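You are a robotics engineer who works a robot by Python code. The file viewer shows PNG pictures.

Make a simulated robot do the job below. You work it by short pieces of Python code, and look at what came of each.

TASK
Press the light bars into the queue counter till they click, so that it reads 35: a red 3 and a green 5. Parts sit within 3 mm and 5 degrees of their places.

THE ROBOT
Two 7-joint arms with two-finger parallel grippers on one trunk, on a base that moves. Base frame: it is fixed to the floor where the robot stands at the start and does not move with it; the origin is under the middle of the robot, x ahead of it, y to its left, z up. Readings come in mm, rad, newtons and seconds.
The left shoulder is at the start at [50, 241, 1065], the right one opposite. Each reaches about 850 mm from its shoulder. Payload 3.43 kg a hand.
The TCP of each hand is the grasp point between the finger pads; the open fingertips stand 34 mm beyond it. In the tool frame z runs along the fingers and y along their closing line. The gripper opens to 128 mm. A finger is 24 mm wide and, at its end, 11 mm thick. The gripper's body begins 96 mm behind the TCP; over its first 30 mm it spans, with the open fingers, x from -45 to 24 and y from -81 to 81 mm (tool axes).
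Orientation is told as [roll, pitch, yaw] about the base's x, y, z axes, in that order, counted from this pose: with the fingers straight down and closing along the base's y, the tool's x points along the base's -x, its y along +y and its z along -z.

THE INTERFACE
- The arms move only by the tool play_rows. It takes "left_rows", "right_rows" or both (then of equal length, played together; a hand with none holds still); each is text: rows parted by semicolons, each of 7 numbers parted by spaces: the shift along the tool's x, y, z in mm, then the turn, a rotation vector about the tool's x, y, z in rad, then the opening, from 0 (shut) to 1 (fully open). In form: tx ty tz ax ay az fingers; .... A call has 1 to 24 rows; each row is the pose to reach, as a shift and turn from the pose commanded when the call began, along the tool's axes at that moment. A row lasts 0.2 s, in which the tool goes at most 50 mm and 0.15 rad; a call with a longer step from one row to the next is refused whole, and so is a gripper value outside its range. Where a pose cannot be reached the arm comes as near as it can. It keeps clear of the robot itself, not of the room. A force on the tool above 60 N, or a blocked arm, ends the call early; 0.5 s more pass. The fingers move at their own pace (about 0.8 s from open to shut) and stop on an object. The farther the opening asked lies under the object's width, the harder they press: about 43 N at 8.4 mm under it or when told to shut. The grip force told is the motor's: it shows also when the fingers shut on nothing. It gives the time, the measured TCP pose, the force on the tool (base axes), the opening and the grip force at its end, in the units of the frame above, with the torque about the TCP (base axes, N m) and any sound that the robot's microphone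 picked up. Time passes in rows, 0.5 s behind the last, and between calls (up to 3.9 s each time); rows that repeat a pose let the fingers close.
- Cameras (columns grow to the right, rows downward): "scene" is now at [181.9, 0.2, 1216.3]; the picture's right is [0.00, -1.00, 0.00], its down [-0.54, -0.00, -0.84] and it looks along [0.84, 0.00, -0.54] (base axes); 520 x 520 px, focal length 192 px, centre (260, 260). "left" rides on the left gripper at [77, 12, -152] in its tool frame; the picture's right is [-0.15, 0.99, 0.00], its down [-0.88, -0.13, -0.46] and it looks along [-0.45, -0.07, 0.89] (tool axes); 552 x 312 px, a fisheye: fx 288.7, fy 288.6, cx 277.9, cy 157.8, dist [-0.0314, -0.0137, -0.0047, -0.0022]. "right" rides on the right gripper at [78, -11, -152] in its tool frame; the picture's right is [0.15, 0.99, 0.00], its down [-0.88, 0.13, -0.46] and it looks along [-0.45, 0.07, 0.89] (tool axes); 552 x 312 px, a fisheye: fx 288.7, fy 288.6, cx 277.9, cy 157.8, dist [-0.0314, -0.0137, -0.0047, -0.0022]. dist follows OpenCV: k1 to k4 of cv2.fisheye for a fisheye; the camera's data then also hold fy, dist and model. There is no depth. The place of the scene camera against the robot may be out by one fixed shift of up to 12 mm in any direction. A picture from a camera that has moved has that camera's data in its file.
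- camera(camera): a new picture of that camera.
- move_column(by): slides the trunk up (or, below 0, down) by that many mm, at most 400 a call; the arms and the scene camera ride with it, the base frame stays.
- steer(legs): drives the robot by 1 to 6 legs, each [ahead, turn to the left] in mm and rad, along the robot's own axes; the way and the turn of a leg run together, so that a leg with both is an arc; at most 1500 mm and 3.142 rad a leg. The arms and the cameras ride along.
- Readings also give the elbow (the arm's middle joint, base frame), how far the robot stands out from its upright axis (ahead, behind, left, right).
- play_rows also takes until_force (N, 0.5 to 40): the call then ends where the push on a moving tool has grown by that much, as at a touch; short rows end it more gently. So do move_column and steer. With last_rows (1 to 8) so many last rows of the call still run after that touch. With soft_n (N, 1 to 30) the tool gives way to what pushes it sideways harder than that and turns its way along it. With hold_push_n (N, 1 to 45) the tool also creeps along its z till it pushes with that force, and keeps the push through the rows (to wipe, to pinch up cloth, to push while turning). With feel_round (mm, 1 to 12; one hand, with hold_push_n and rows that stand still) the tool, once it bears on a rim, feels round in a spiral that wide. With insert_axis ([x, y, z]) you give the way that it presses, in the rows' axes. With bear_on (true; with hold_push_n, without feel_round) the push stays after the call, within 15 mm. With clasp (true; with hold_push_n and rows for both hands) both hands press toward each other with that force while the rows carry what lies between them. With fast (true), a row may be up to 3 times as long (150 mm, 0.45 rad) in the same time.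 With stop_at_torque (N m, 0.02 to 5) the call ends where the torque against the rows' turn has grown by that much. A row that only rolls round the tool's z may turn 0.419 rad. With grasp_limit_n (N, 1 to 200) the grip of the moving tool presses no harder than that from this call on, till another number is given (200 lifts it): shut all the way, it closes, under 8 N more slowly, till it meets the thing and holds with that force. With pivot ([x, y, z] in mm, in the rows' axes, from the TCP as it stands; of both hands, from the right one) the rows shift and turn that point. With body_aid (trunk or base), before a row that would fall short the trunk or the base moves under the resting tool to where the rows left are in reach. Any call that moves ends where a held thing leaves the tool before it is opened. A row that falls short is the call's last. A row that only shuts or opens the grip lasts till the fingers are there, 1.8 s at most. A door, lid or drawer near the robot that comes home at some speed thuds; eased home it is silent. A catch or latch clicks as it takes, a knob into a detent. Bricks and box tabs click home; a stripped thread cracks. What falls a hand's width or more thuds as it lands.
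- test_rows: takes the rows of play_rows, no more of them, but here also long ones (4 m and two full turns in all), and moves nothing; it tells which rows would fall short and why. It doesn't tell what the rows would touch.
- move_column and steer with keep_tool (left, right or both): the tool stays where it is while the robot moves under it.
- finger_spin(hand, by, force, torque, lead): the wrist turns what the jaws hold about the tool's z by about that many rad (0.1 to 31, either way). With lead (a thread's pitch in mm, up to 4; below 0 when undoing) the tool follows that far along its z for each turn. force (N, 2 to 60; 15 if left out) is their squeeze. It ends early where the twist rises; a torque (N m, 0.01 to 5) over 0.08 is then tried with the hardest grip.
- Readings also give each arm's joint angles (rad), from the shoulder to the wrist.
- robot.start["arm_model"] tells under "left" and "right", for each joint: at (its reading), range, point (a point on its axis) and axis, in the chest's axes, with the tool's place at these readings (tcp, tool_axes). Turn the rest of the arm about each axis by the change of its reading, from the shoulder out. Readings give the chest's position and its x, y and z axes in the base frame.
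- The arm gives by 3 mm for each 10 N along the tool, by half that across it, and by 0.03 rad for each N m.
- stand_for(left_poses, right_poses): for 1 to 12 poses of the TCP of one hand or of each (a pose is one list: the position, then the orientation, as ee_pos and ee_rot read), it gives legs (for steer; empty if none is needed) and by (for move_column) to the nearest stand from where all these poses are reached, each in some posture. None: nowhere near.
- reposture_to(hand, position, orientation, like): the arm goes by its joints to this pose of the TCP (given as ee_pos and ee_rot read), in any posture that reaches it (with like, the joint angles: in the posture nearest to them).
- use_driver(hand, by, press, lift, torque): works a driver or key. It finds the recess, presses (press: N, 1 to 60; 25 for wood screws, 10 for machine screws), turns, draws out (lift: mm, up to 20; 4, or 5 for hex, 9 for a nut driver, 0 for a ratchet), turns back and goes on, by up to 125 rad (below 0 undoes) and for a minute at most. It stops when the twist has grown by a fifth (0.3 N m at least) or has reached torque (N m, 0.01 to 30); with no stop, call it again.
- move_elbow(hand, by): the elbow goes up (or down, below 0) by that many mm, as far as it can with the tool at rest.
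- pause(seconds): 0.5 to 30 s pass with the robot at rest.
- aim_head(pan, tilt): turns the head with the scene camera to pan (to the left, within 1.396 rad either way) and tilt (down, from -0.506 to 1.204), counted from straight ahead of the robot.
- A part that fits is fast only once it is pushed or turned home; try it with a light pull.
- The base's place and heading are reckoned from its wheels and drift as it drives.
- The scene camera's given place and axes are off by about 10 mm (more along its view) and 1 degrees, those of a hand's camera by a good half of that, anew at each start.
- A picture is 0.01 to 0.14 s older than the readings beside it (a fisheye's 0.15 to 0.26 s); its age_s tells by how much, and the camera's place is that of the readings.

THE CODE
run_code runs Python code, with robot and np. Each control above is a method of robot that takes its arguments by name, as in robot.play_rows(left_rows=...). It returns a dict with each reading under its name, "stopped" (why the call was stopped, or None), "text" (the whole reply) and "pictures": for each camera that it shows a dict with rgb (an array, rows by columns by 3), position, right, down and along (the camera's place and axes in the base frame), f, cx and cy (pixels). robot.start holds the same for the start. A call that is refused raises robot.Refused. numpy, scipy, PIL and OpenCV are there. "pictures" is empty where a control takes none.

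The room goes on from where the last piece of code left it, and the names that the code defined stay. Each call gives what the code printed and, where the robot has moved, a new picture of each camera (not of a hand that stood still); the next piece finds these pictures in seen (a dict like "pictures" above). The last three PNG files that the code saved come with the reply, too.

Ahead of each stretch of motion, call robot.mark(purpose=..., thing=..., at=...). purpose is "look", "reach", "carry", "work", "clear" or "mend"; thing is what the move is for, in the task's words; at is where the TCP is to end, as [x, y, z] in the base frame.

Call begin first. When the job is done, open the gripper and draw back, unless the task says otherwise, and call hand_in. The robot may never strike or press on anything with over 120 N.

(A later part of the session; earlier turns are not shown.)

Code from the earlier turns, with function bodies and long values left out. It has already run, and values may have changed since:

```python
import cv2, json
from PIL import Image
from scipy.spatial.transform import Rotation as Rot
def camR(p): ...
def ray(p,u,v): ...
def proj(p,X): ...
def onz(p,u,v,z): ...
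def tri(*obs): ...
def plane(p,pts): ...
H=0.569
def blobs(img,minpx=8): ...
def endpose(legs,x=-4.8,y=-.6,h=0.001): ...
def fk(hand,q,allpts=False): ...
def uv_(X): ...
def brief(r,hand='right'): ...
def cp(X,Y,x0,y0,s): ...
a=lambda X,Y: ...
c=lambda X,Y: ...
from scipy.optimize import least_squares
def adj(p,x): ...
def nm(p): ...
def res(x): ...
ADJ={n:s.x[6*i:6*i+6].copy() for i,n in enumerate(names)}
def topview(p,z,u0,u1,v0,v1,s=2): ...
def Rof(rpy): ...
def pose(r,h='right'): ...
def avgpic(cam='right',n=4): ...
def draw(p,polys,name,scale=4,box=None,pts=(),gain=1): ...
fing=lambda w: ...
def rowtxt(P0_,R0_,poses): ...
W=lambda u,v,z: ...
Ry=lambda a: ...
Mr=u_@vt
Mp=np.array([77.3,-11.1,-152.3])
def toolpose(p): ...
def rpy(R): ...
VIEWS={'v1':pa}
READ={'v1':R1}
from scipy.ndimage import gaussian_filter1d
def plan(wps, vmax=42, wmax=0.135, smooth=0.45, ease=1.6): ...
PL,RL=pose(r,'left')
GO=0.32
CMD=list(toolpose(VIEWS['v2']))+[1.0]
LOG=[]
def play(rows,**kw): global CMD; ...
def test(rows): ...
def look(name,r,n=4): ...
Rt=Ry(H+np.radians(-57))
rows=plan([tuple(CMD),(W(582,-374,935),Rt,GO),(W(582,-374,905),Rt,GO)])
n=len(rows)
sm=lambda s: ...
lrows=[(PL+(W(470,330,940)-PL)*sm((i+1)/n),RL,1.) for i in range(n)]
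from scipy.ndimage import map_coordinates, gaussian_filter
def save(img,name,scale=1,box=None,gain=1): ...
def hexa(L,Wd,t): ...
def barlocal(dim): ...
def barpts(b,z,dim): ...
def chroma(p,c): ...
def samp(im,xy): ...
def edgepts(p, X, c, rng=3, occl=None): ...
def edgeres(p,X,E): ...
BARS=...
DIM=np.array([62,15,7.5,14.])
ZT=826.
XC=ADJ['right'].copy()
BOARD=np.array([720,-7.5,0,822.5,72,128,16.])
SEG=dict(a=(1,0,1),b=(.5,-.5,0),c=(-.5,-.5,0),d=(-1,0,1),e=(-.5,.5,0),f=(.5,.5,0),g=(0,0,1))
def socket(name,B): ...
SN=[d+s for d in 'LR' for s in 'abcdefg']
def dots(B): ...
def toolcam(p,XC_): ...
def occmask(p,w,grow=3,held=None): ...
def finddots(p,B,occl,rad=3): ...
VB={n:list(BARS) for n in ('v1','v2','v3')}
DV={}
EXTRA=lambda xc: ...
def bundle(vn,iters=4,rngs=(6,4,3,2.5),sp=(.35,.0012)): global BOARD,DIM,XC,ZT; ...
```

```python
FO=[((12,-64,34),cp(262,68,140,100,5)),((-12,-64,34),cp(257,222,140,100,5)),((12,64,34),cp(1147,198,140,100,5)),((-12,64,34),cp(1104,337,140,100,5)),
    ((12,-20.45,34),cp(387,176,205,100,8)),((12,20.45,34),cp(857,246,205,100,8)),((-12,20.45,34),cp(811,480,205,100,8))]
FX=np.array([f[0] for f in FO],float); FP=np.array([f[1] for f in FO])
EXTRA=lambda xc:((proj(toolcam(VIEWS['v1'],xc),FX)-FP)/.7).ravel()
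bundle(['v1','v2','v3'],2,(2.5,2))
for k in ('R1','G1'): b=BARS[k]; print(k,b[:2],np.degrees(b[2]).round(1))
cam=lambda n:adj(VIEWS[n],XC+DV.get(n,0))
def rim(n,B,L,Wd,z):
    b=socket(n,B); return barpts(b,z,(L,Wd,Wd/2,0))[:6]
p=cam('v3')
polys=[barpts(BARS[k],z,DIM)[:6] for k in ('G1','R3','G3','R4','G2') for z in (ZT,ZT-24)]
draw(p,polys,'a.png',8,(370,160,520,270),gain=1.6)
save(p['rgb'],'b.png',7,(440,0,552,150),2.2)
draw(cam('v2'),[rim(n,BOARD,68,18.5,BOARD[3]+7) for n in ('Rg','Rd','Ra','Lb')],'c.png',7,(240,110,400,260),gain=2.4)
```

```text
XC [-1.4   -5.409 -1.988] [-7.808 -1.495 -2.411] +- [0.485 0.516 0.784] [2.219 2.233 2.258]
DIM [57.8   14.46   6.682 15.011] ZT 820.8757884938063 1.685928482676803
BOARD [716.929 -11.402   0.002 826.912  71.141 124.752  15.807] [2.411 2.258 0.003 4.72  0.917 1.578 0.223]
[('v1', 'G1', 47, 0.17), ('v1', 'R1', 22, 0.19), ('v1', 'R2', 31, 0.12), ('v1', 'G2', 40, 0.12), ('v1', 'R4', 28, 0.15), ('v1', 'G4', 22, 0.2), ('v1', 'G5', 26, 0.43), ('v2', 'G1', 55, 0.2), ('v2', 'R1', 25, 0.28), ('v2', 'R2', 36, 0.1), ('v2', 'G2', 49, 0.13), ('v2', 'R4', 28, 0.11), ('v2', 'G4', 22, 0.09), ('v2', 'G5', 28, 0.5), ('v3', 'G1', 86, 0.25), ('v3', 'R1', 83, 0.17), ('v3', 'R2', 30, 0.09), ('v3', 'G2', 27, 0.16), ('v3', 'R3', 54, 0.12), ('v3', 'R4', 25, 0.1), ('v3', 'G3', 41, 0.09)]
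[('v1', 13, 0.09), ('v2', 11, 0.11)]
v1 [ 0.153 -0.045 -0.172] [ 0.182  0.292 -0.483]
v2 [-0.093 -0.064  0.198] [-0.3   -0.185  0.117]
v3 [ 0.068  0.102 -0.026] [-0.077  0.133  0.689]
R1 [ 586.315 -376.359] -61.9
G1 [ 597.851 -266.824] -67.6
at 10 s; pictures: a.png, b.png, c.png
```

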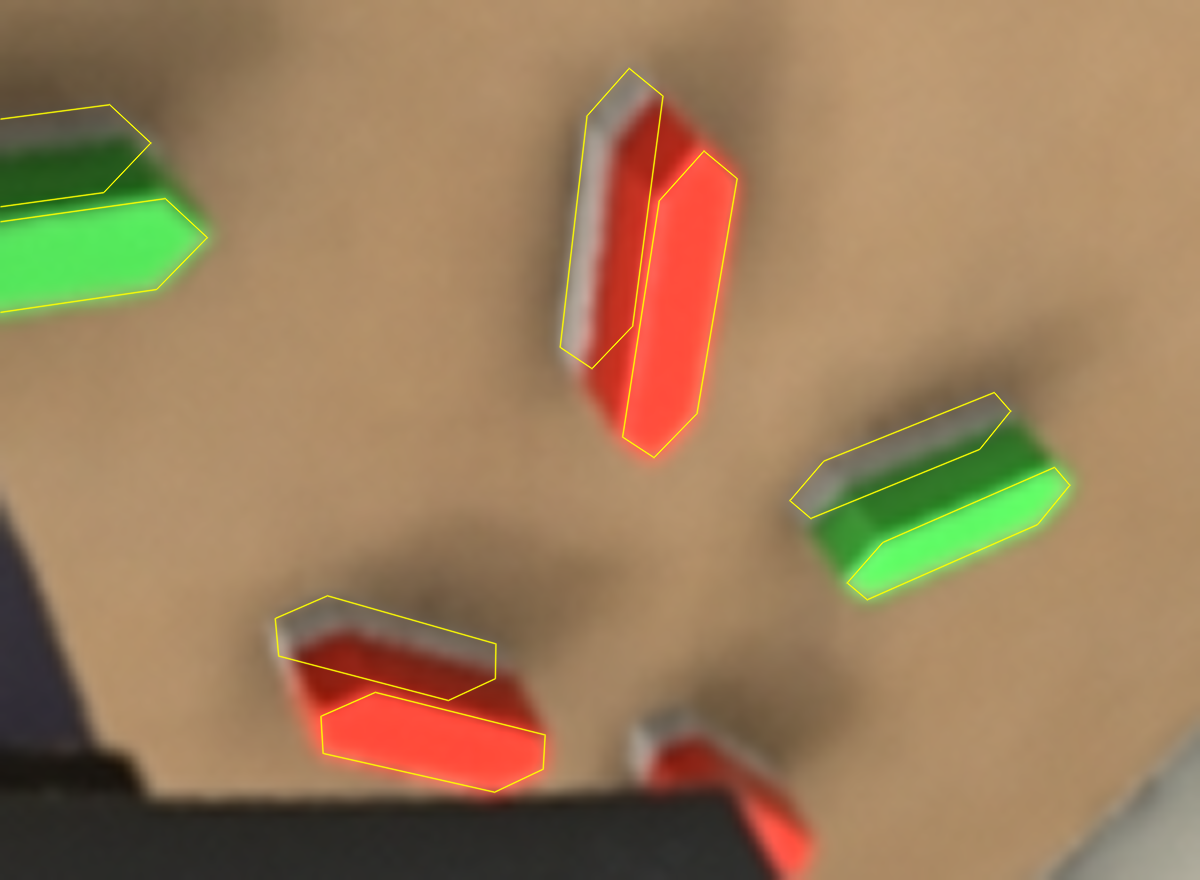

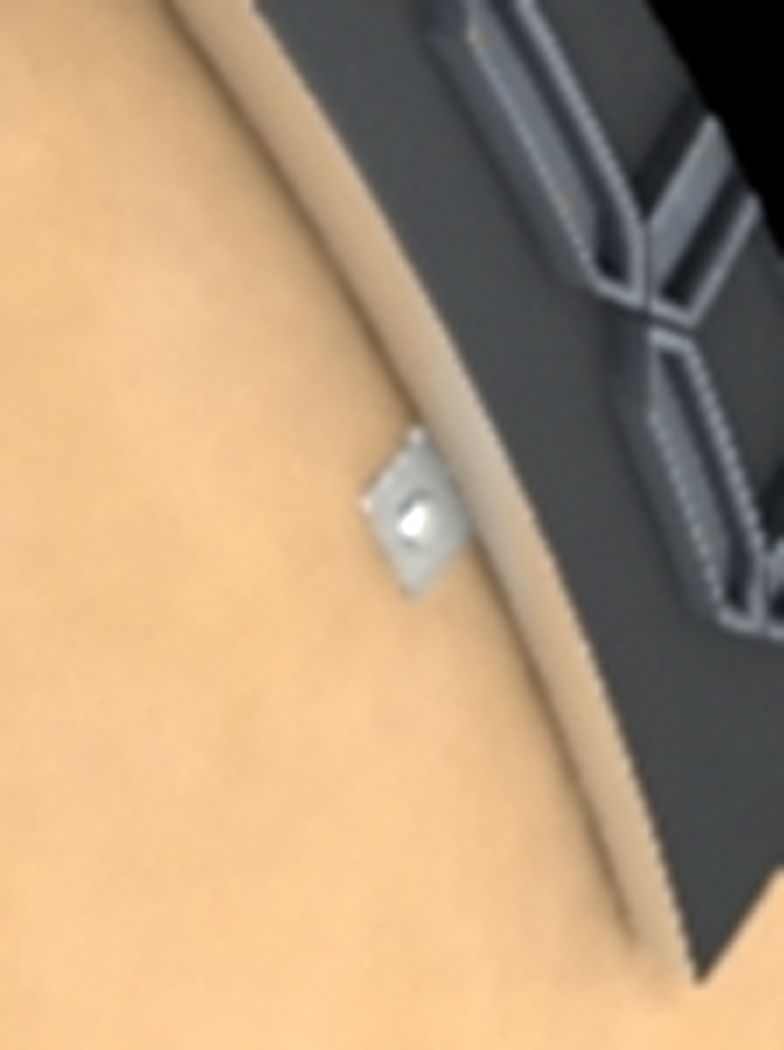

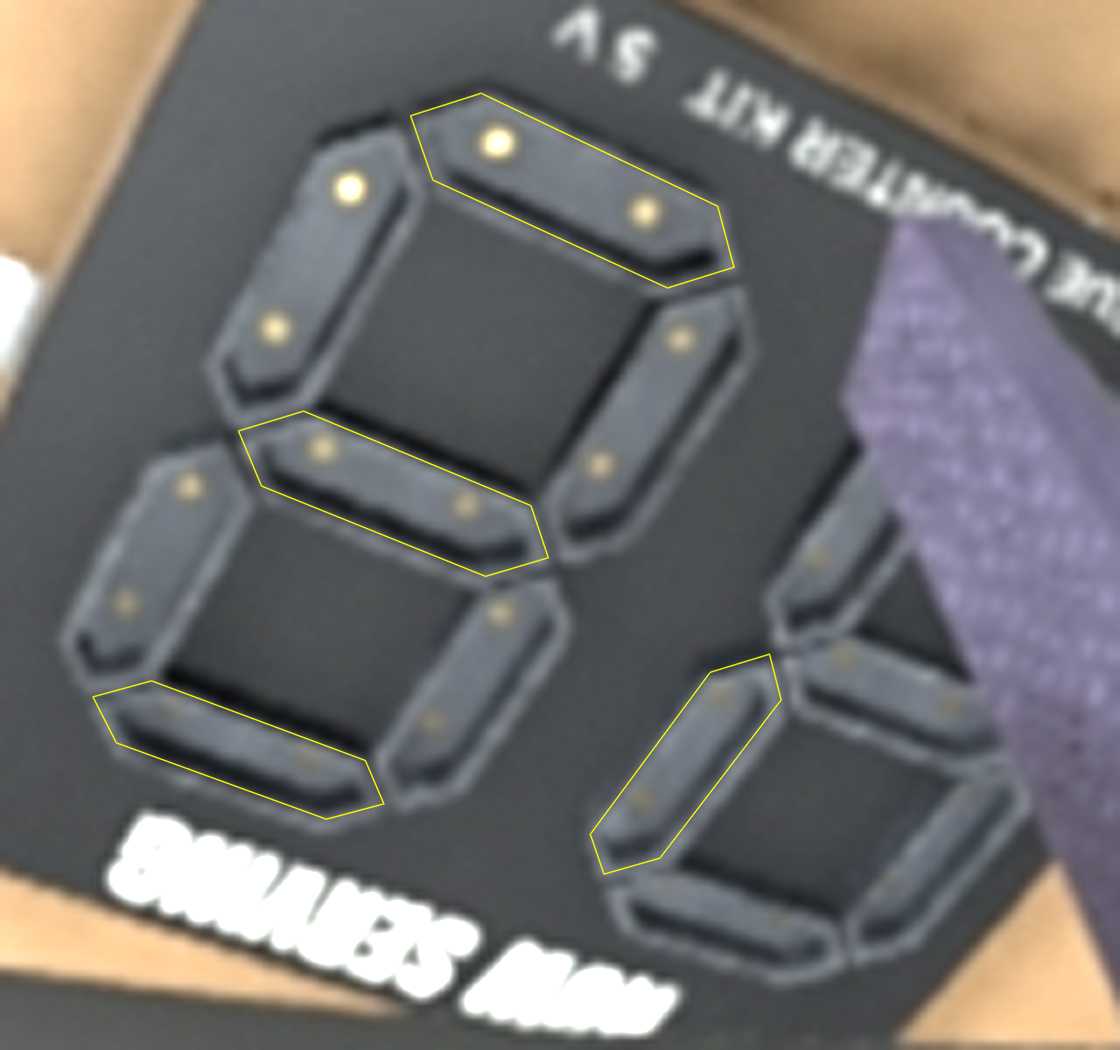

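```python
def sync(name):
    global CMD
    P,R=toolpose(VIEWS[name]); CMD=[P,R,CMD[2]]
def grasp(k,flip=0):
    b=BARS[k]; Rt=Ry(H+b[2]+flip*np.pi); zg=ZT+24
    rows=plan([tuple(CMD),(W(b[0],b[1],zg+25),Rt,GO),(W(b[0],b[1],zg),Rt,GO)],vmax=22)
    rows.append((rows[-1][0],Rt,0.))
    if test(rows):
        robot.mark(purpose='reach',thing=('red' if k[0]=='R' else 'green')+' light bar',at=rows[-1][0].tolist())
        return play(rows)
sync('v3'); r=grasp('R1')
if r:
    p=look('v4',r); draw(cam('v4'),[barpts(BARS[k],ZT,DIM)[:6] for k in BARS],'a.png',2.5)
```

```text
6 every row is in reach
t: 12.2
right_ee_pos: [699.8, -2.8, 844.7]
right_ee_rot: [-0.005, -0.002, -0.51]
right_ft_force: [-0.2, -0.2, 0.3]
right_moment: [0.01, -0.02, 0.0]
right_width: 13.9
right_grasp_force: 42.4
right_joint angles: [1.993, 1.592, -1.642, 2.463, -1.297, 1.799, -0.862]
right_elbow: [736.7, -288.6, 1008.7]
right joints allow a turn about the tool's z of: [3.84, -2.094]
chest position: [277.2, 19.3, 1005.6]
v4 tool [ 588.6 -378.5  845.5] [-0.005 -0.001 -0.51 ] minus cmd [ 3.118 -0.595  0.655] [-0.005  0.002  0.002]
at 12 s; pictures: scene, right, a.png
```

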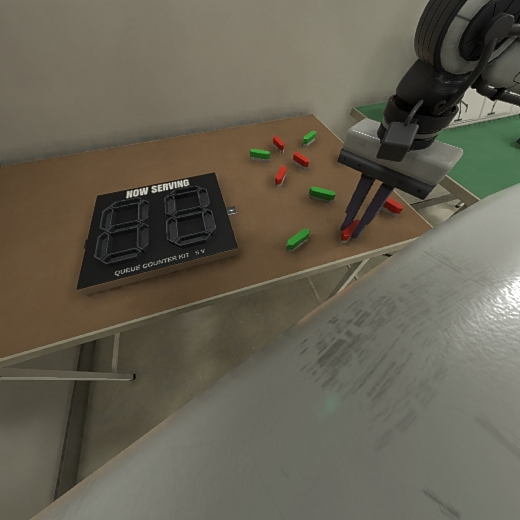

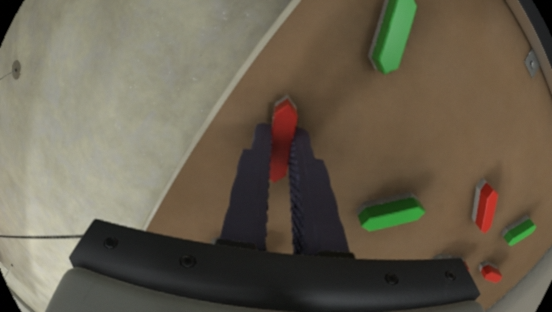

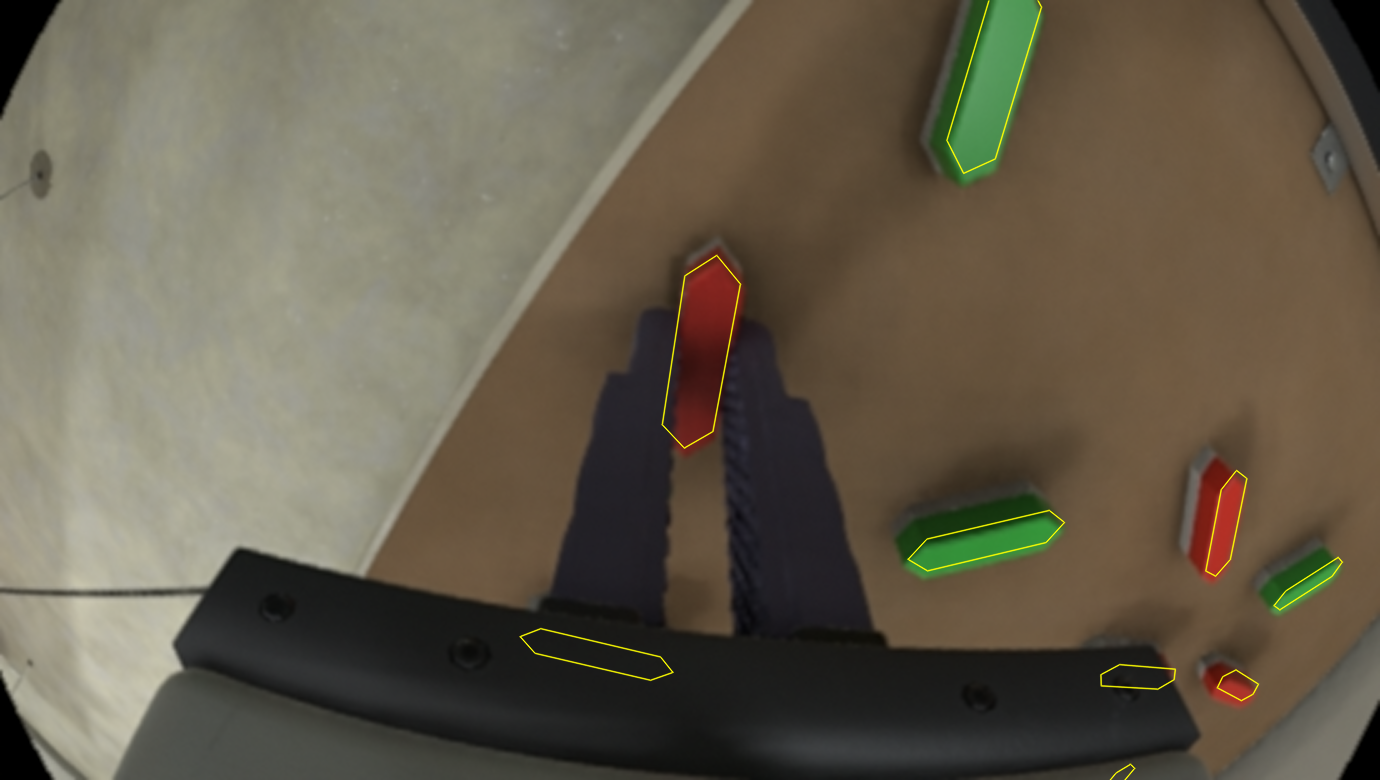

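```python
def fkpose(r):
    P,A=fk('right',r['right_joint angles']); C=np.array(r['chest axes']).T
    return np.array(r['chest position'])+C@P,C@A
for n in ('v1','v2','v3','v4'):
    for P,R in (toolpose(VIEWS[n]),pose(READ[n]),fkpose(READ[n])): print(n,uv_(P),rpy(R)*1000)
VB['v4']=[k for k in BARS if k!='R1']
bundle(['v1','v2','v3','v4'],3,(4,2.5,2),sp=(.7,.003))
def truepose(n):
    c=cam(n); tc=toolcam(VIEWS[n],XC); R=camR(c)@camR(tc).T; return c['position']-R@tc['position'],R
for n in ('v3','v4'):
    P,R=truepose(n); print(n,uv_(P),rpy(R)*1000)
print(BARS['R1'])
save(VIEWS['v4']['rgb'],'a.png',9,(235,85,335,200),2)
```

```text
v1 [ 615.5 -149.4 1073.9] [  1.853   1.366 868.565]
v1 [ 615.5 -149.2 1073.7] [  2.  -1. 869.]
v1 [ 616.2 -149.7 1075. ] [  0.708  -2.115 868.16 ]
v2 [ 615.  -148.9 1014.2] [  2.169   0.704 869.295]
v2 [ 616.8 -148.8 1014.4] [  2.  -2. 869.]
v2 [ 616.2 -148.8 1014.6] [  1.003  -1.479 869.295]
v3 [ 581.3 -373.2  904.2] [   2.327    2.969 -426.37 ]
v3 [ 582.4 -374.3  904.3] [   4.    1. -427.]
v3 [ 584.1 -374.   904.5] [   2.731   -0.459 -426.021]
v4 [ 588.6 -378.5  845.5] [  -5.406   -1.148 -510.029]
v4 [ 588.  -379.4  844.7] [  -5.   -2. -510.]
v4 [ 589.1 -377.6  845.8] [  -3.764   -1.309 -508.683]
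XC [-1.019 -6.237 -2.198] [-11.848  -3.325  -4.321] +- [0.571 0.64  0.795] [2.94  2.629 2.961]
DIM [57.923 14.459  6.656 15.266] ZT 821.4325973017607 1.7132096750219292
BOARD [718.405 -11.339   0.004 825.626  71.548 125.28   15.891] [3.143 2.981 0.004 6.049 1.181 2.062 0.278]
[('v1', 'G1', 46, 0.15), ('v1', 'R1', 22, 0.19), ('v1', 'R2', 32, 0.14), ('v1', 'G2', 40, 0.13), ('v1', 'R4', 29, 0.17), ('v1', 'G4', 22, 0.2), ('v1', 'G5', 26, 0.43), ('v2', 'G1', 55, 0.19), ('v2', 'R1', 25, 0.27), ('v2', 'R2', 37, 0.12), ('v2', 'G2', 49, 0.12), ('v2', 'R4', 30, 0.13), ('v2', 'G4', 22, 0.09), ('v2', 'G5', 27, 0.5), ('v3', 'G1', 86, 0.23), ('v3', 'R1', 83, 0.17), ('v3', 'R2', 31, 0.12), ('v3', 'G2', 28, 0.14), ('v3', 'R3', 54, 0.13), ('v3', 'R4', 25, 0.1), ('v3', 'G3', 42, 0.07), ('v4', 'G1', 96, 0.15), ('v4', 'G2', 80, 0.14), ('v4', 'R3', 62, 0.12), ('v4', 'G3', 44, 0.08), ('v4', 'R5', 25, 0.15)]
[('v1', 13, 0.09), ('v2', 11, 0.1)]
v1 [ 0.208 -0.156 -0.447] [ 0.628 -1.021 -1.226]
v2 [-0.316 -0.124  0.284] [ 0.091 -1.535 -0.702]
v3 [0.218 1.062 0.084] [-0.924  0.719  3.138]
v4 [ 0.049 -1.106 -0.101] [-0.279  1.848  0.008]
v3 [ 582.3 -373.8  904.7] [   4.523    2.366 -428.821]
v4 [ 588.3 -377.5  845.1] [  -3.741   -1.176 -509.181]
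[ 587.366 -377.204   -1.081]
at 12 s; pictures: a.png
```

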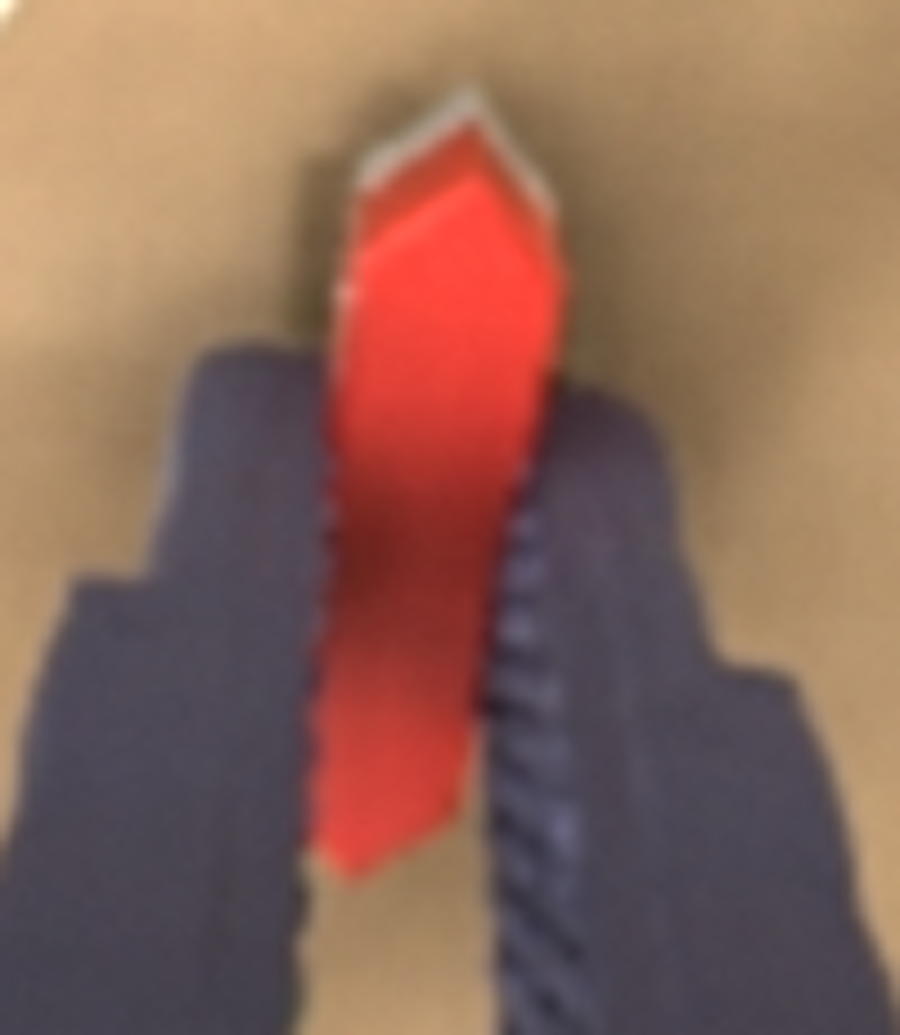

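```python
def carry(sn,flip=0,zh=896,off=np.zeros(3),zt=925):
    s=socket(sn,BOARD); Rt=Ry(H+s[2]+flip*np.pi); Pt=W(s[0],s[1],zh)-Rt@off
    A=CMD[0].copy(); A[2]=zt-15; B=Pt.copy(); B[2]=zt
    rows=plan([tuple(CMD),(A,CMD[1],0.),(B,Rt,0.),(Pt,Rt,0.)],vmax=40)
    if test(rows):
        robot.mark(purpose='carry',thing=('red' if sn[0]=='L' else 'green')+' light bar',at=W(s[0],s[1],871).tolist())
        return play(rows)
r=carry('Lc',zh=898)
if r:
    p=look('v5',r); draw(cam('v5'),[],'a.png',2.5,pts=proj(cam('v5'),dots(BOARD)),gain=1.6)
```

```text
14 every row is in reach
t: 15.5
right_ee_pos: [568.2, 381.2, 896.9]
right_ee_rot: [-0.001, -0.003, 0.571]
right_ft_force: [-0.3, 0.7, 0.0]
right_moment: [-0.03, -0.02, 0.02]
right_width: 13.9
right_grasp_force: 43.3
right_joint angles: [1.899, 0.131, -1.613, 1.347, -1.257, 1.648, -1.623]
right_elbow: [698.5, 110.6, 1105.7]
right joints allow a turn about the tool's z of: [5.061, -1.396]
chest position: [277.2, 19.3, 1005.5]
v5 tool [682.5  15.  896.4] [-0.004 -0.003  0.572] minus cmd [ 0.216 -0.384 -1.636] [-0.002 -0.005 -0.001]
at 15 s; pictures: scene, right, a.png
```

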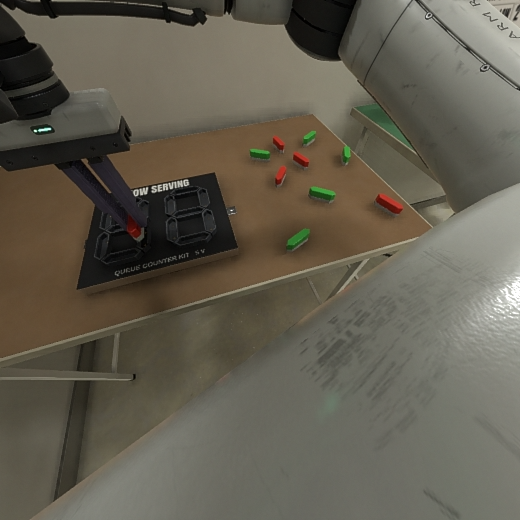

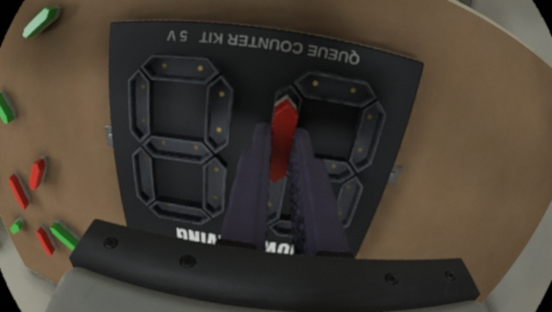

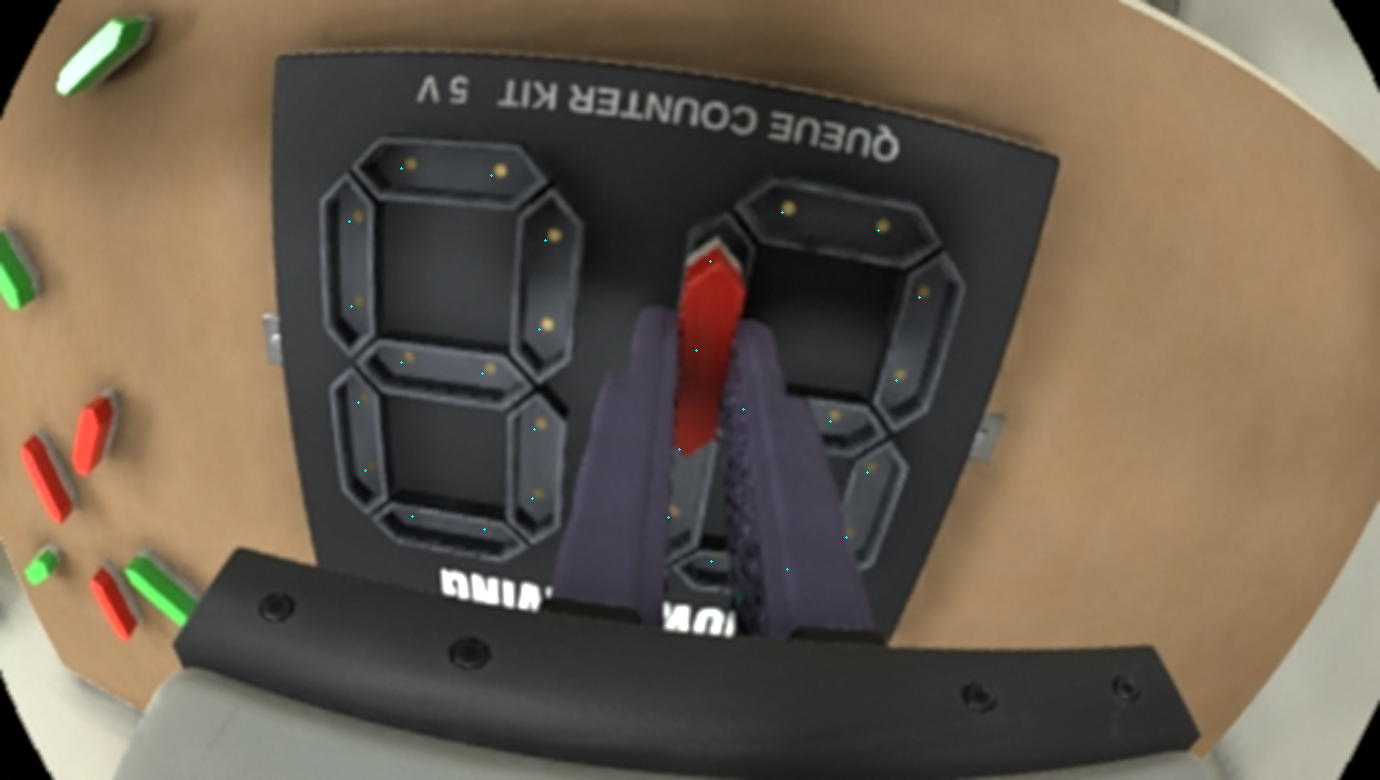

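```python
def heldpts(hp,dim=None):
    return hp[:3]+(barlocal(DIM if dim is None else dim)*[1,1,-1])@Rot.from_rotvec(hp[3:6]).as_matrix().T
HP0=np.array([0,0,24.,0,0,0])
_occ=occmask
def occmask(p,w,grow=3,held=None):
    if held is None and w<20: held=heldpts(HP0,(64,16,7,25))
    return _occ(p,w,grow,held)
def regdots(n,rads=(6,3,2),sp=(1.5,.004)):
    DV.setdefault(n,np.zeros(6)); oc=occmask(VIEWS[n],READ[n]['right_width'],4); DD=dots(BOARD)
    for rad in rads:
        d=finddots(cam(n),BOARD,oc|placedmask(cam(n)),rad)
        f=lambda x:np.r_[((proj(adj(VIEWS[n],XC+x),DD[d[:,0].astype(int)])-d[:,1:])/.2).ravel(),x[:3]/sp[0],x[3:]/sp[1]]
        s=least_squares(f,DV[n],x_scale='jac',loss='soft_l1'); DV[n]=s.x
    print('dots',len(d),'rms',.2*np.sqrt(np.mean(s.fun[:-6]**2)),'dv',s.x[:3],s.x[3:]*1000)
PLACED=[]
def placedmask(p):
    m=np.zeros((312,552),np.uint8)
    for sn in PLACED: cv2.fillConvexPoly(m,cv2.convexHull(np.round(proj(p,barpts(socket(sn,BOARD),BOARD[3]+25,(60,16,7,25)))).astype(np.int32)),1)
    return cv2.dilate(m,np.ones((11,11),np.uint8))>0
regdots('v5')
VB['v5']=['R3','R4','R5','G3','G4','G2']
bundle(['v1','v2','v3','v4','v5'],3,(3,2.5,2),sp=(.7,.0025))
def fitheld(n,c,show=None,hp0=None):
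    tc=toolcam(VIEWS[n],XC); hp0=HP0 if hp0 is None else hp0; hp=hp0.copy()
    oc=np.zeros((312,552),np.uint8); cv2.fillPoly(oc,[np.array([[250,121],[275,121],[273,175],[270,200],[240,200]])],1); oc=oc>0
    for rng in (5,3,2):
        E=edgepts(tc,heldpts(hp),c,rng,oc)
        s=least_squares(lambda x:np.r_[edgeres(tc,heldpts(x),E)/.5,(x-hp0)/[5,1,1,.003,.01,.01]],hp,x_scale='jac',loss='soft_l1'); hp=s.x
    print('held',hp[:3],hp[3:]*1000,'n',len(E[0]),'rms',.5*np.sqrt(np.mean(s.fun[:-6]**2)))
    if show: draw(tc,[heldpts(hp)[:6],heldpts(hp)[6:],heldpts(hp,(*DIM[:3],24.5))[6:]],show,9,(235,75,335,195),pts=E[2],gain=2)
    return hp
fitheld('v4','R'); hp=fitheld('v5','R','a.png')
P,R=truepose('v4'); print('from table',R.T@(W(*BARS['R1'][:2],ZT)-P))
draw(cam('v5'),[rim(n,BOARD,68,18.5,BOARD[3]+8) for n in ('Rg','Rd','Ra','Lc','Le','Rb')],'b.png',5,(115,45,395,240),gain=2.4)
```

```text
dots 15 rms 0.06769082486896376 dv [-2.442  3.08  -2.184] [ 4.403  0.985 -0.531]
XC [-1.471 -5.386 -1.944] [-7.756 -0.986 -7.303] +- [0.385 0.464 0.779] [2.03  1.67  2.447]
DIM [58.391 14.539  6.906 15.329] ZT 820.1296048753492 1.3334942290319323
BOARD [718.841  -9.207   0.007 821.209  72.181 126.253  16.042] [0.989 0.725 0.003 1.316 0.27  0.497 0.081]
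[('v1', 'G1', 48, 0.16), ('v1', 'R1', 23, 0.2), ('v1', 'R2', 32, 0.14), ('v1', 'G2', 41, 0.14), ('v1', 'R4', 28, 0.18), ('v1', 'G4', 20, 0.19), ('v1', 'G5', 26, 0.44), ('v2', 'G1', 55, 0.19), ('v2', 'R1', 25, 0.27), ('v2', 'R2', 36, 0.12), ('v2', 'G2', 49, 0.12), ('v2', 'R4', 27, 0.14), ('v2', 'G4', 22, 0.1), ('v2', 'G5', 28, 0.51), ('v3', 'G1', 87, 0.22), ('v3', 'R1', 83, 0.17), ('v3', 'R2', 31, 0.11), ('v3', 'G2', 27, 0.15), ('v3', 'R3', 54, 0.13), ('v3', 'R4', 25, 0.11), ('v3', 'G3', 42, 0.06), ('v4', 'G1', 99, 0.17), ('v4', 'G2', 79, 0.14), ('v4', 'R3', 63, 0.12), ('v4', 'G3', 44, 0.07), ('v4', 'R5', 25, 0.16), ('v5', 'R3', 36, 0.18), ('v5', 'R4', 42, 0.08), ('v5', 'R5', 34, 0.08), ('v5', 'G3', 33, 0.1), ('v5', 'G4', 13, 0.1), ('v5', 'G2', 16, 0.19)]
[('v1', 13, 0.09), ('v2', 11, 0.1), ('v5', 15, 0.06)]
v1 [ 0.292 -0.147 -0.345] [ 0.353 -0.478 -0.539]
v2 [-0.078 -0.42   0.544] [ 0.087 -1.188 -0.481]
v3 [0.052 1.16  0.188] [-1.143  0.228  1.57 ]
v4 [-0.09  -1.521 -0.037] [-0.668  1.155 -0.835]
v5 [-0.106  0.807 -0.305] [ 0.469  0.369 -0.696]
held [ 0.789  0.057 24.168] [ 0.305 -0.112  5.167] n 73 rms 0.24811304961438363
held [ 1.134 -0.158 23.336] [ 0.237 -1.519  7.887] n 73 rms 0.19777730654905668
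from table [ 0.054 -0.454 24.797]
at 15 s; pictures: a.png, b.png
```

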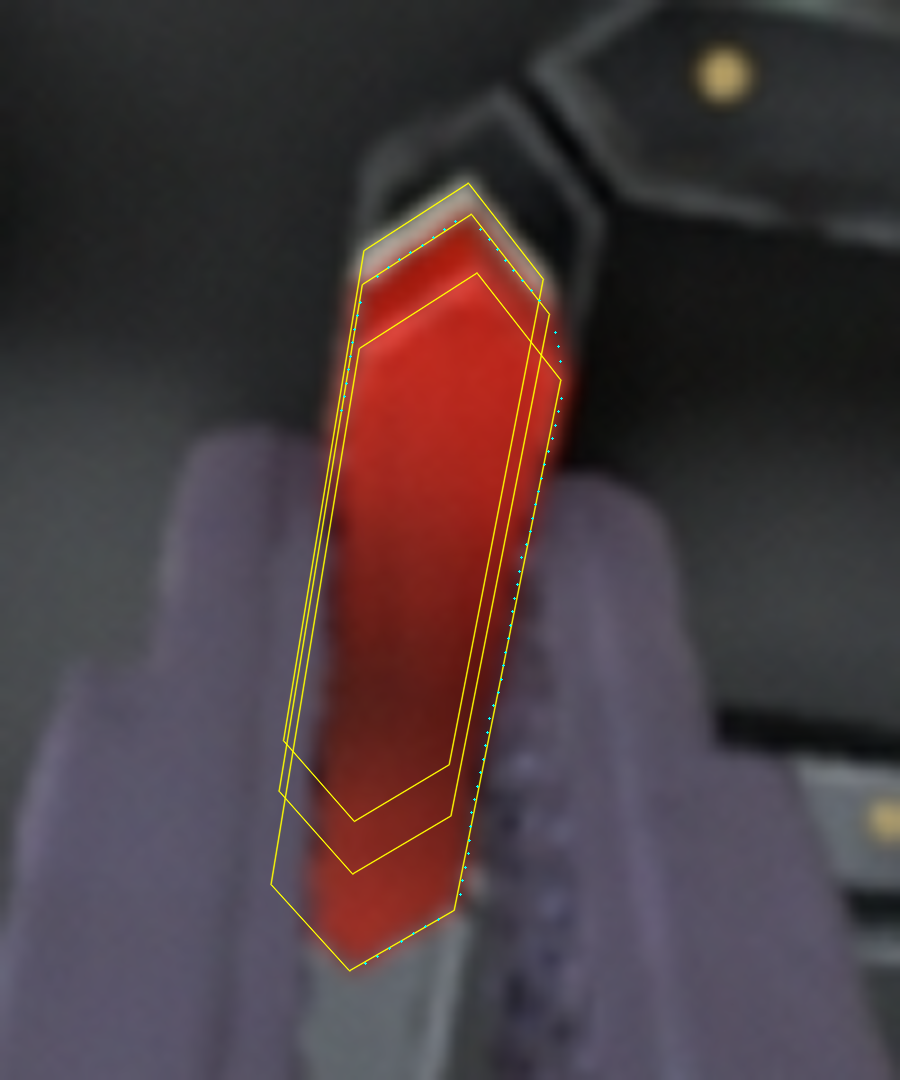

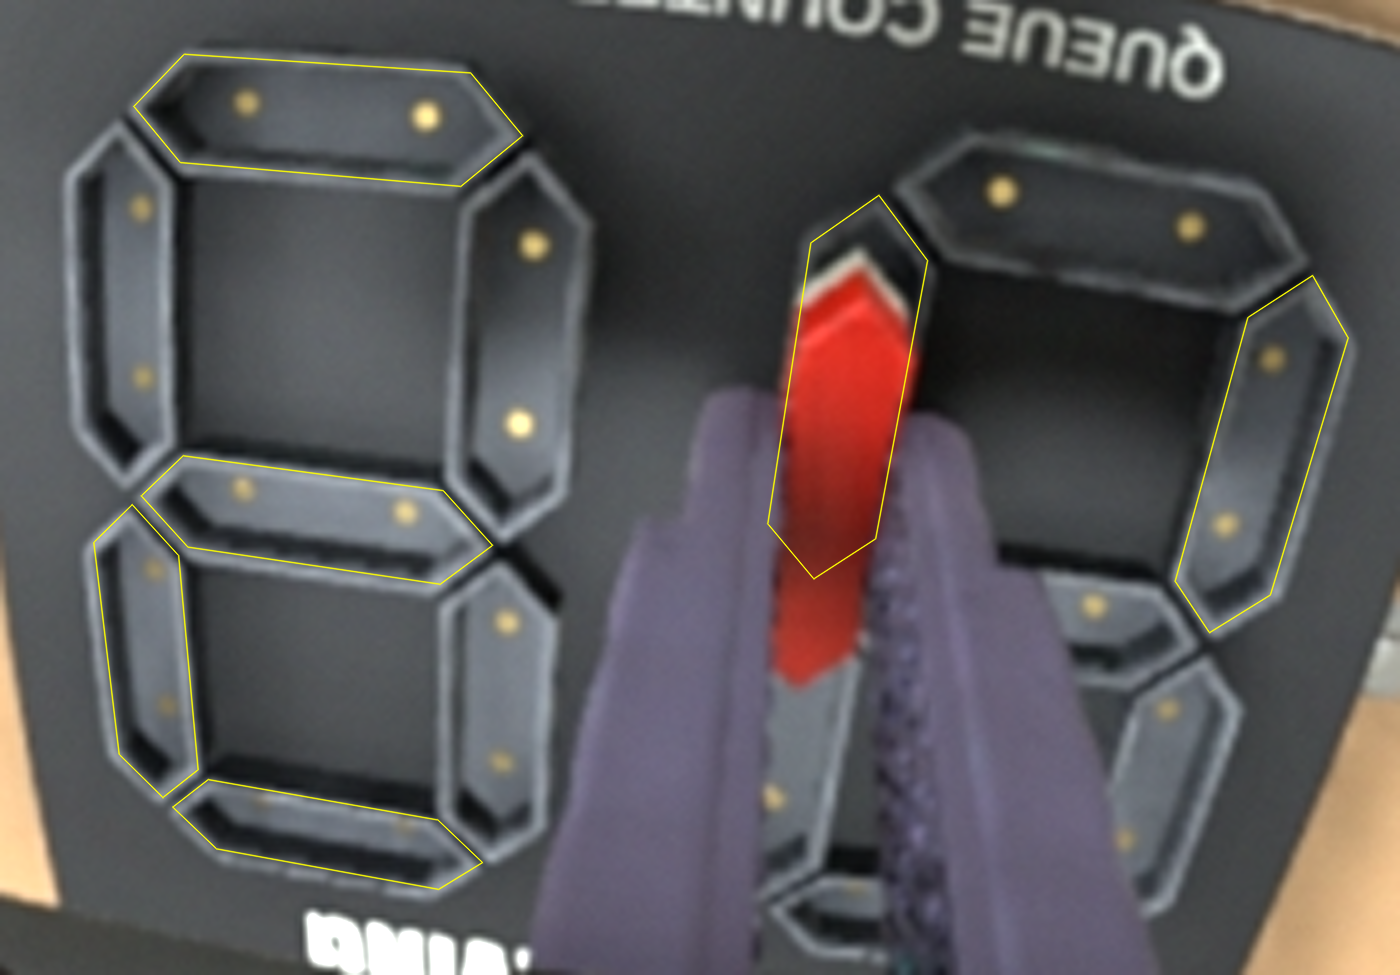

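```python
def target(sn,hp,flip=0):
    s=socket(sn,BOARD); Rt=Ry(H+s[2]+flip*np.pi)@Rot.from_rotvec([0,0,-hp[5]*.5]).as_matrix()
    return W(s[0],s[1],0)-Rt@np.array([hp[0],hp[1],0]),Rt
hp=np.array([.8,-.1,24.1,0,0,.005])
P,R=truepose('v5'); CMD=[P,R,0.]
Pt,Rt=target('Lc',hp); print(uv_(P),uv_(Pt),rpy(R),rpy(Rt))
Z=lambda z:np.array([0,0,z])
rows=[((P+Pt+Z(886))/2,Rt,0.)]+[(Pt+Z(z),Rt,0.) for z in (887,883,880,877,874.5,872,870,868,866)]
robot.mark(purpose='carry',thing='red light bar',at=(Pt+Z(870)).tolist())
r=play(rows,until_force=5); p=look('v6',r); regdots('v6'); P,R=truepose('v6'); print(uv_(P),rpy(R)); fitheld('v6','R')
save(p['rgb'],'a.png',6,(200,55,380,215),2.2)
```

```text
[683.  15. 897.] [683.4  17.7   0. ] [-0.005 -0.002  0.573] [0.    0.    0.579]
t: 17.5
right_ee_pos: [565.6, 383.3, 875.9]
right_ee_rot: [-0.001, 0.008, 0.579]
right_ft_force: [0.2, -0.1, -3.2]
right_moment: [0.0, 0.01, -0.04]
right_width: 13.9
right_grasp_force: 42.9
right_joint angles: [1.862, 0.127, -1.627, 1.353, -1.278, 1.618, -1.628]
right_elbow: [700.5, 114.0, 1093.6]
right joints allow a turn about the tool's z of: [5.061, -1.396]
chest position: [277.2, 19.4, 1005.4]
stopped in row 8 (right hand): the force on the tool changed by as much as was asked; the commanded pose now lies on the row's line, as far along as the tool got
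v6 tool [683.4  16.6 876.9] [-0.002  0.008  0.579] minus cmd [ 0.618 -0.847 10.895] [-0.006  0.005 -0.   ]
dots 15 rms 0.08812238110726477 dv [0.606 0.419 0.912] [ 1.05   1.919 -1.028]
[683.9  17.7 876.2] [-0.001  0.009  0.58 ]
held [ 1.061 -0.112 23.177] [-0.116 -2.681  8.095] n 73 rms 0.22815008837318607
at 18 s; pictures: scene, right, a.png
```

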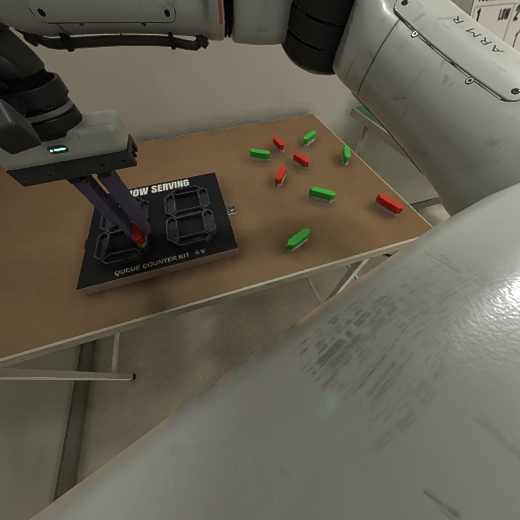

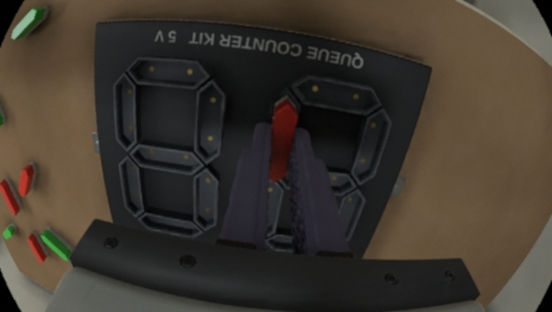

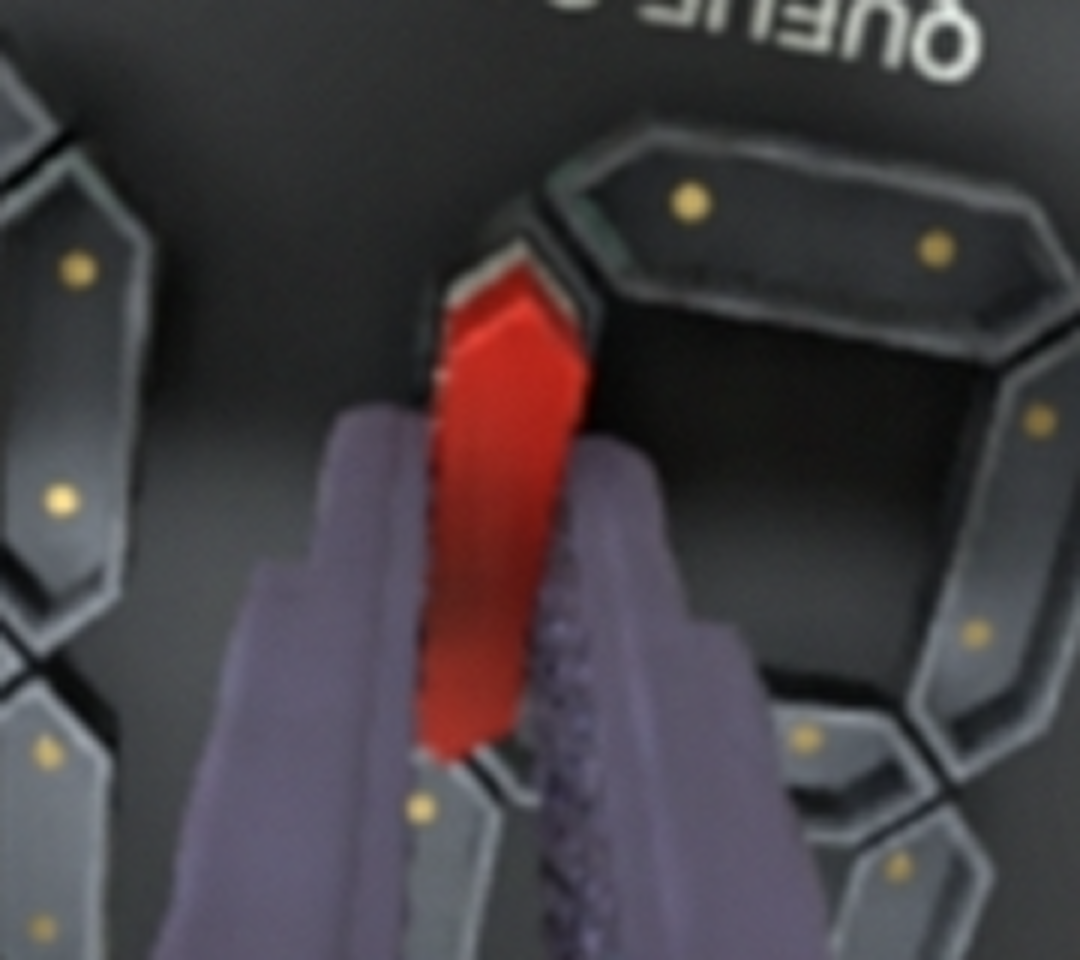

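```python
CMD=[P,Rt,0.]
rows=[(P-Z(1.5*i),Rt,0.) for i in range(1,11)]
robot.mark(purpose='work',thing='red light bar',at=(Pt+Z(869)).tolist())
r=play(rows,until_force=28); p=look('v7',r); regdots('v7'); P,R=truepose('v7'); print(uv_(P),rpy(R)); fitheld('v7','R')
save(p['rgb'],'a.png',6,(200,55,380,215),2.2)
```

```text
t: 19.9
right_ee_pos: [566.0, 383.0, 871.0]
right_ee_rot: [0.004, -0.001, 0.578]
right_ft_force: [-1.2, -2.2, 16.9]
right_moment: [-0.05, -0.04, -0.02]
right_width: 13.9
right_grasp_force: 42.6
right_joint angles: [1.852, 0.133, -1.632, 1.367, -1.292, 1.604, -1.623]
right_elbow: [700.9, 116.4, 1092.0]
right joints allow a turn about the tool's z of: [5.061, -1.396]
chest position: [275.9, 16.7, 1004.5]
heard: snap
v7 tool [684.5  17.5 871.2] [0.002 0.001 0.58 ] minus cmd [0.636 0.185 9.997] [0.001 0.001 0.001]
dots 15 rms 0.07234752041183344 dv [-0.166 -1.116  0.116] [ 0.434  1.716 -0.234]
[683.5  17.4 870.5] [0.003 0.001 0.581]
held [ 0.89  -0.096 23.31 ] [ 0.391 -2.351  3.519] n 73 rms 0.27781136821378916
at 20 s; pictures: scene, right, a.png
```

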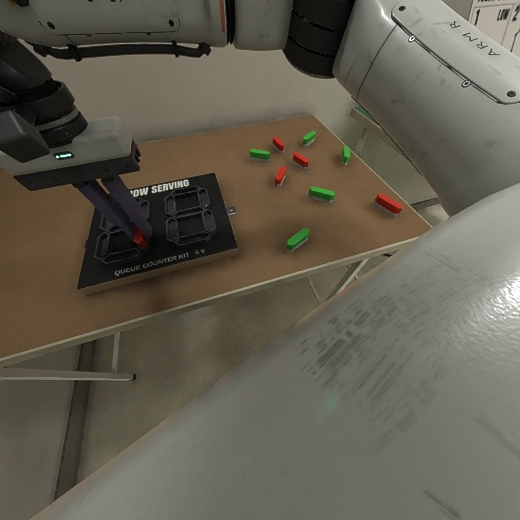

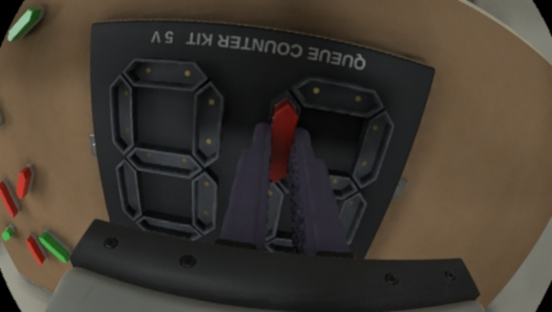

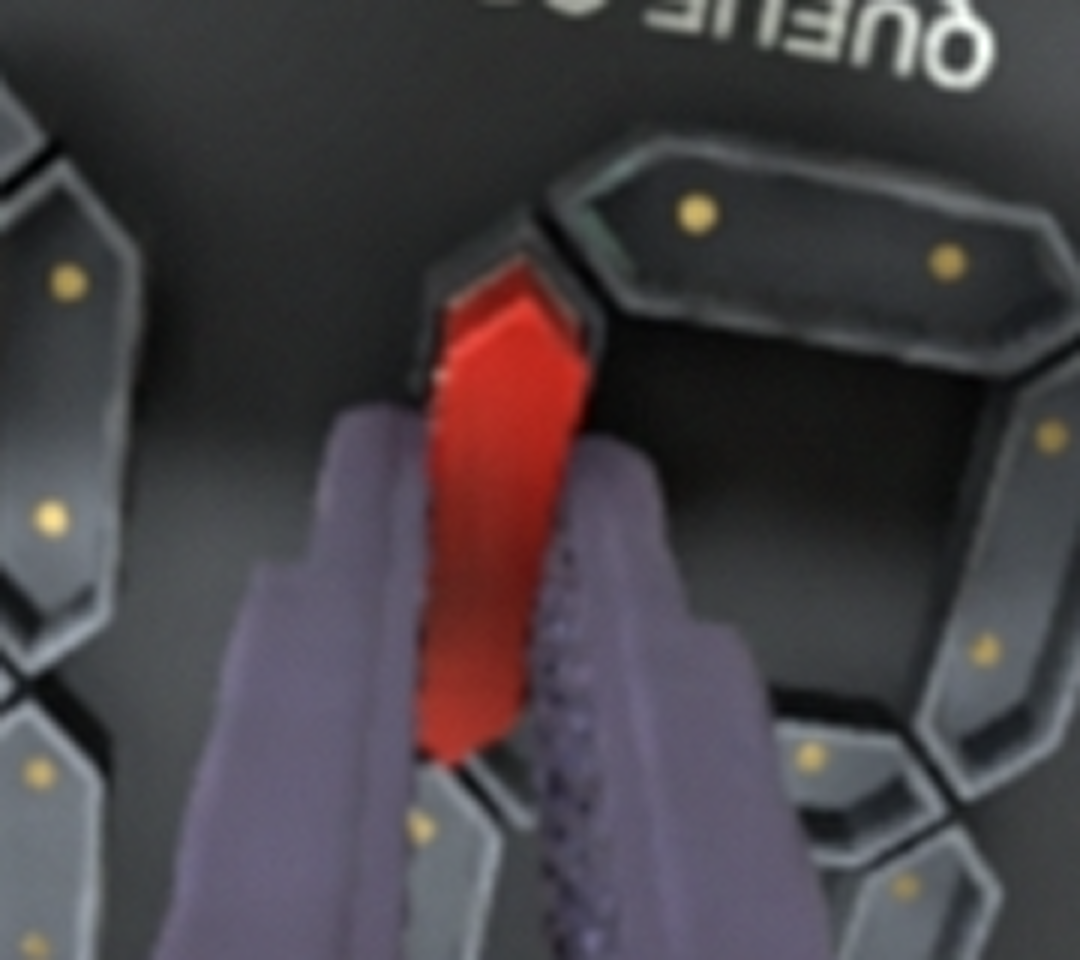

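```python
Pc=CMD[0].copy()
rows=[(Pc+Z(z),Rt,0.) for z in (3.5,7,9.5,9.5)]
robot.mark(purpose='work',thing='red light bar',at=(Pt+Z(871)).tolist())
r=play(rows); p=look('v8',r); regdots('v8'); P,R=truepose('v8'); print(uv_(P),rpy(R)); fitheld('v8','R')
```

```text
t: 20.7
right_ee_pos: [566.2, 383.2, 871.3]
right_ee_rot: [0.001, 0.005, 0.579]
right_ft_force: [-2.6, 0.2, -2.3]
right_moment: [0.01, 0.03, 0.0]
right_width: 13.9
right_grasp_force: 43.1
right_joint angles: [1.854, 0.131, -1.63, 1.363, -1.288, 1.609, -1.625]
right_elbow: [701.5, 111.7, 1092.4]
right joints allow a turn about the tool's z of: [5.061, -1.396]
chest position: [276.2, 19.1, 1004.7]
v8 tool [683.5  16.9 871.5] [-0.001  0.006  0.58 ] minus cmd [ 0.056 -0.888  0.821] [-0.005  0.005  0.002]
dots 15 rms 0.08431390387490188 dv [ 0.405 -0.374  1.032] [-1.41   1.453 -0.219]
[683.7  17.6 870.5] [0.    0.005 0.581]
held [ 0.863 -0.042 23.476] [-0.216 -3.56   4.748] n 73 rms 0.289738239808412
at 21 s; pictures: scene
```

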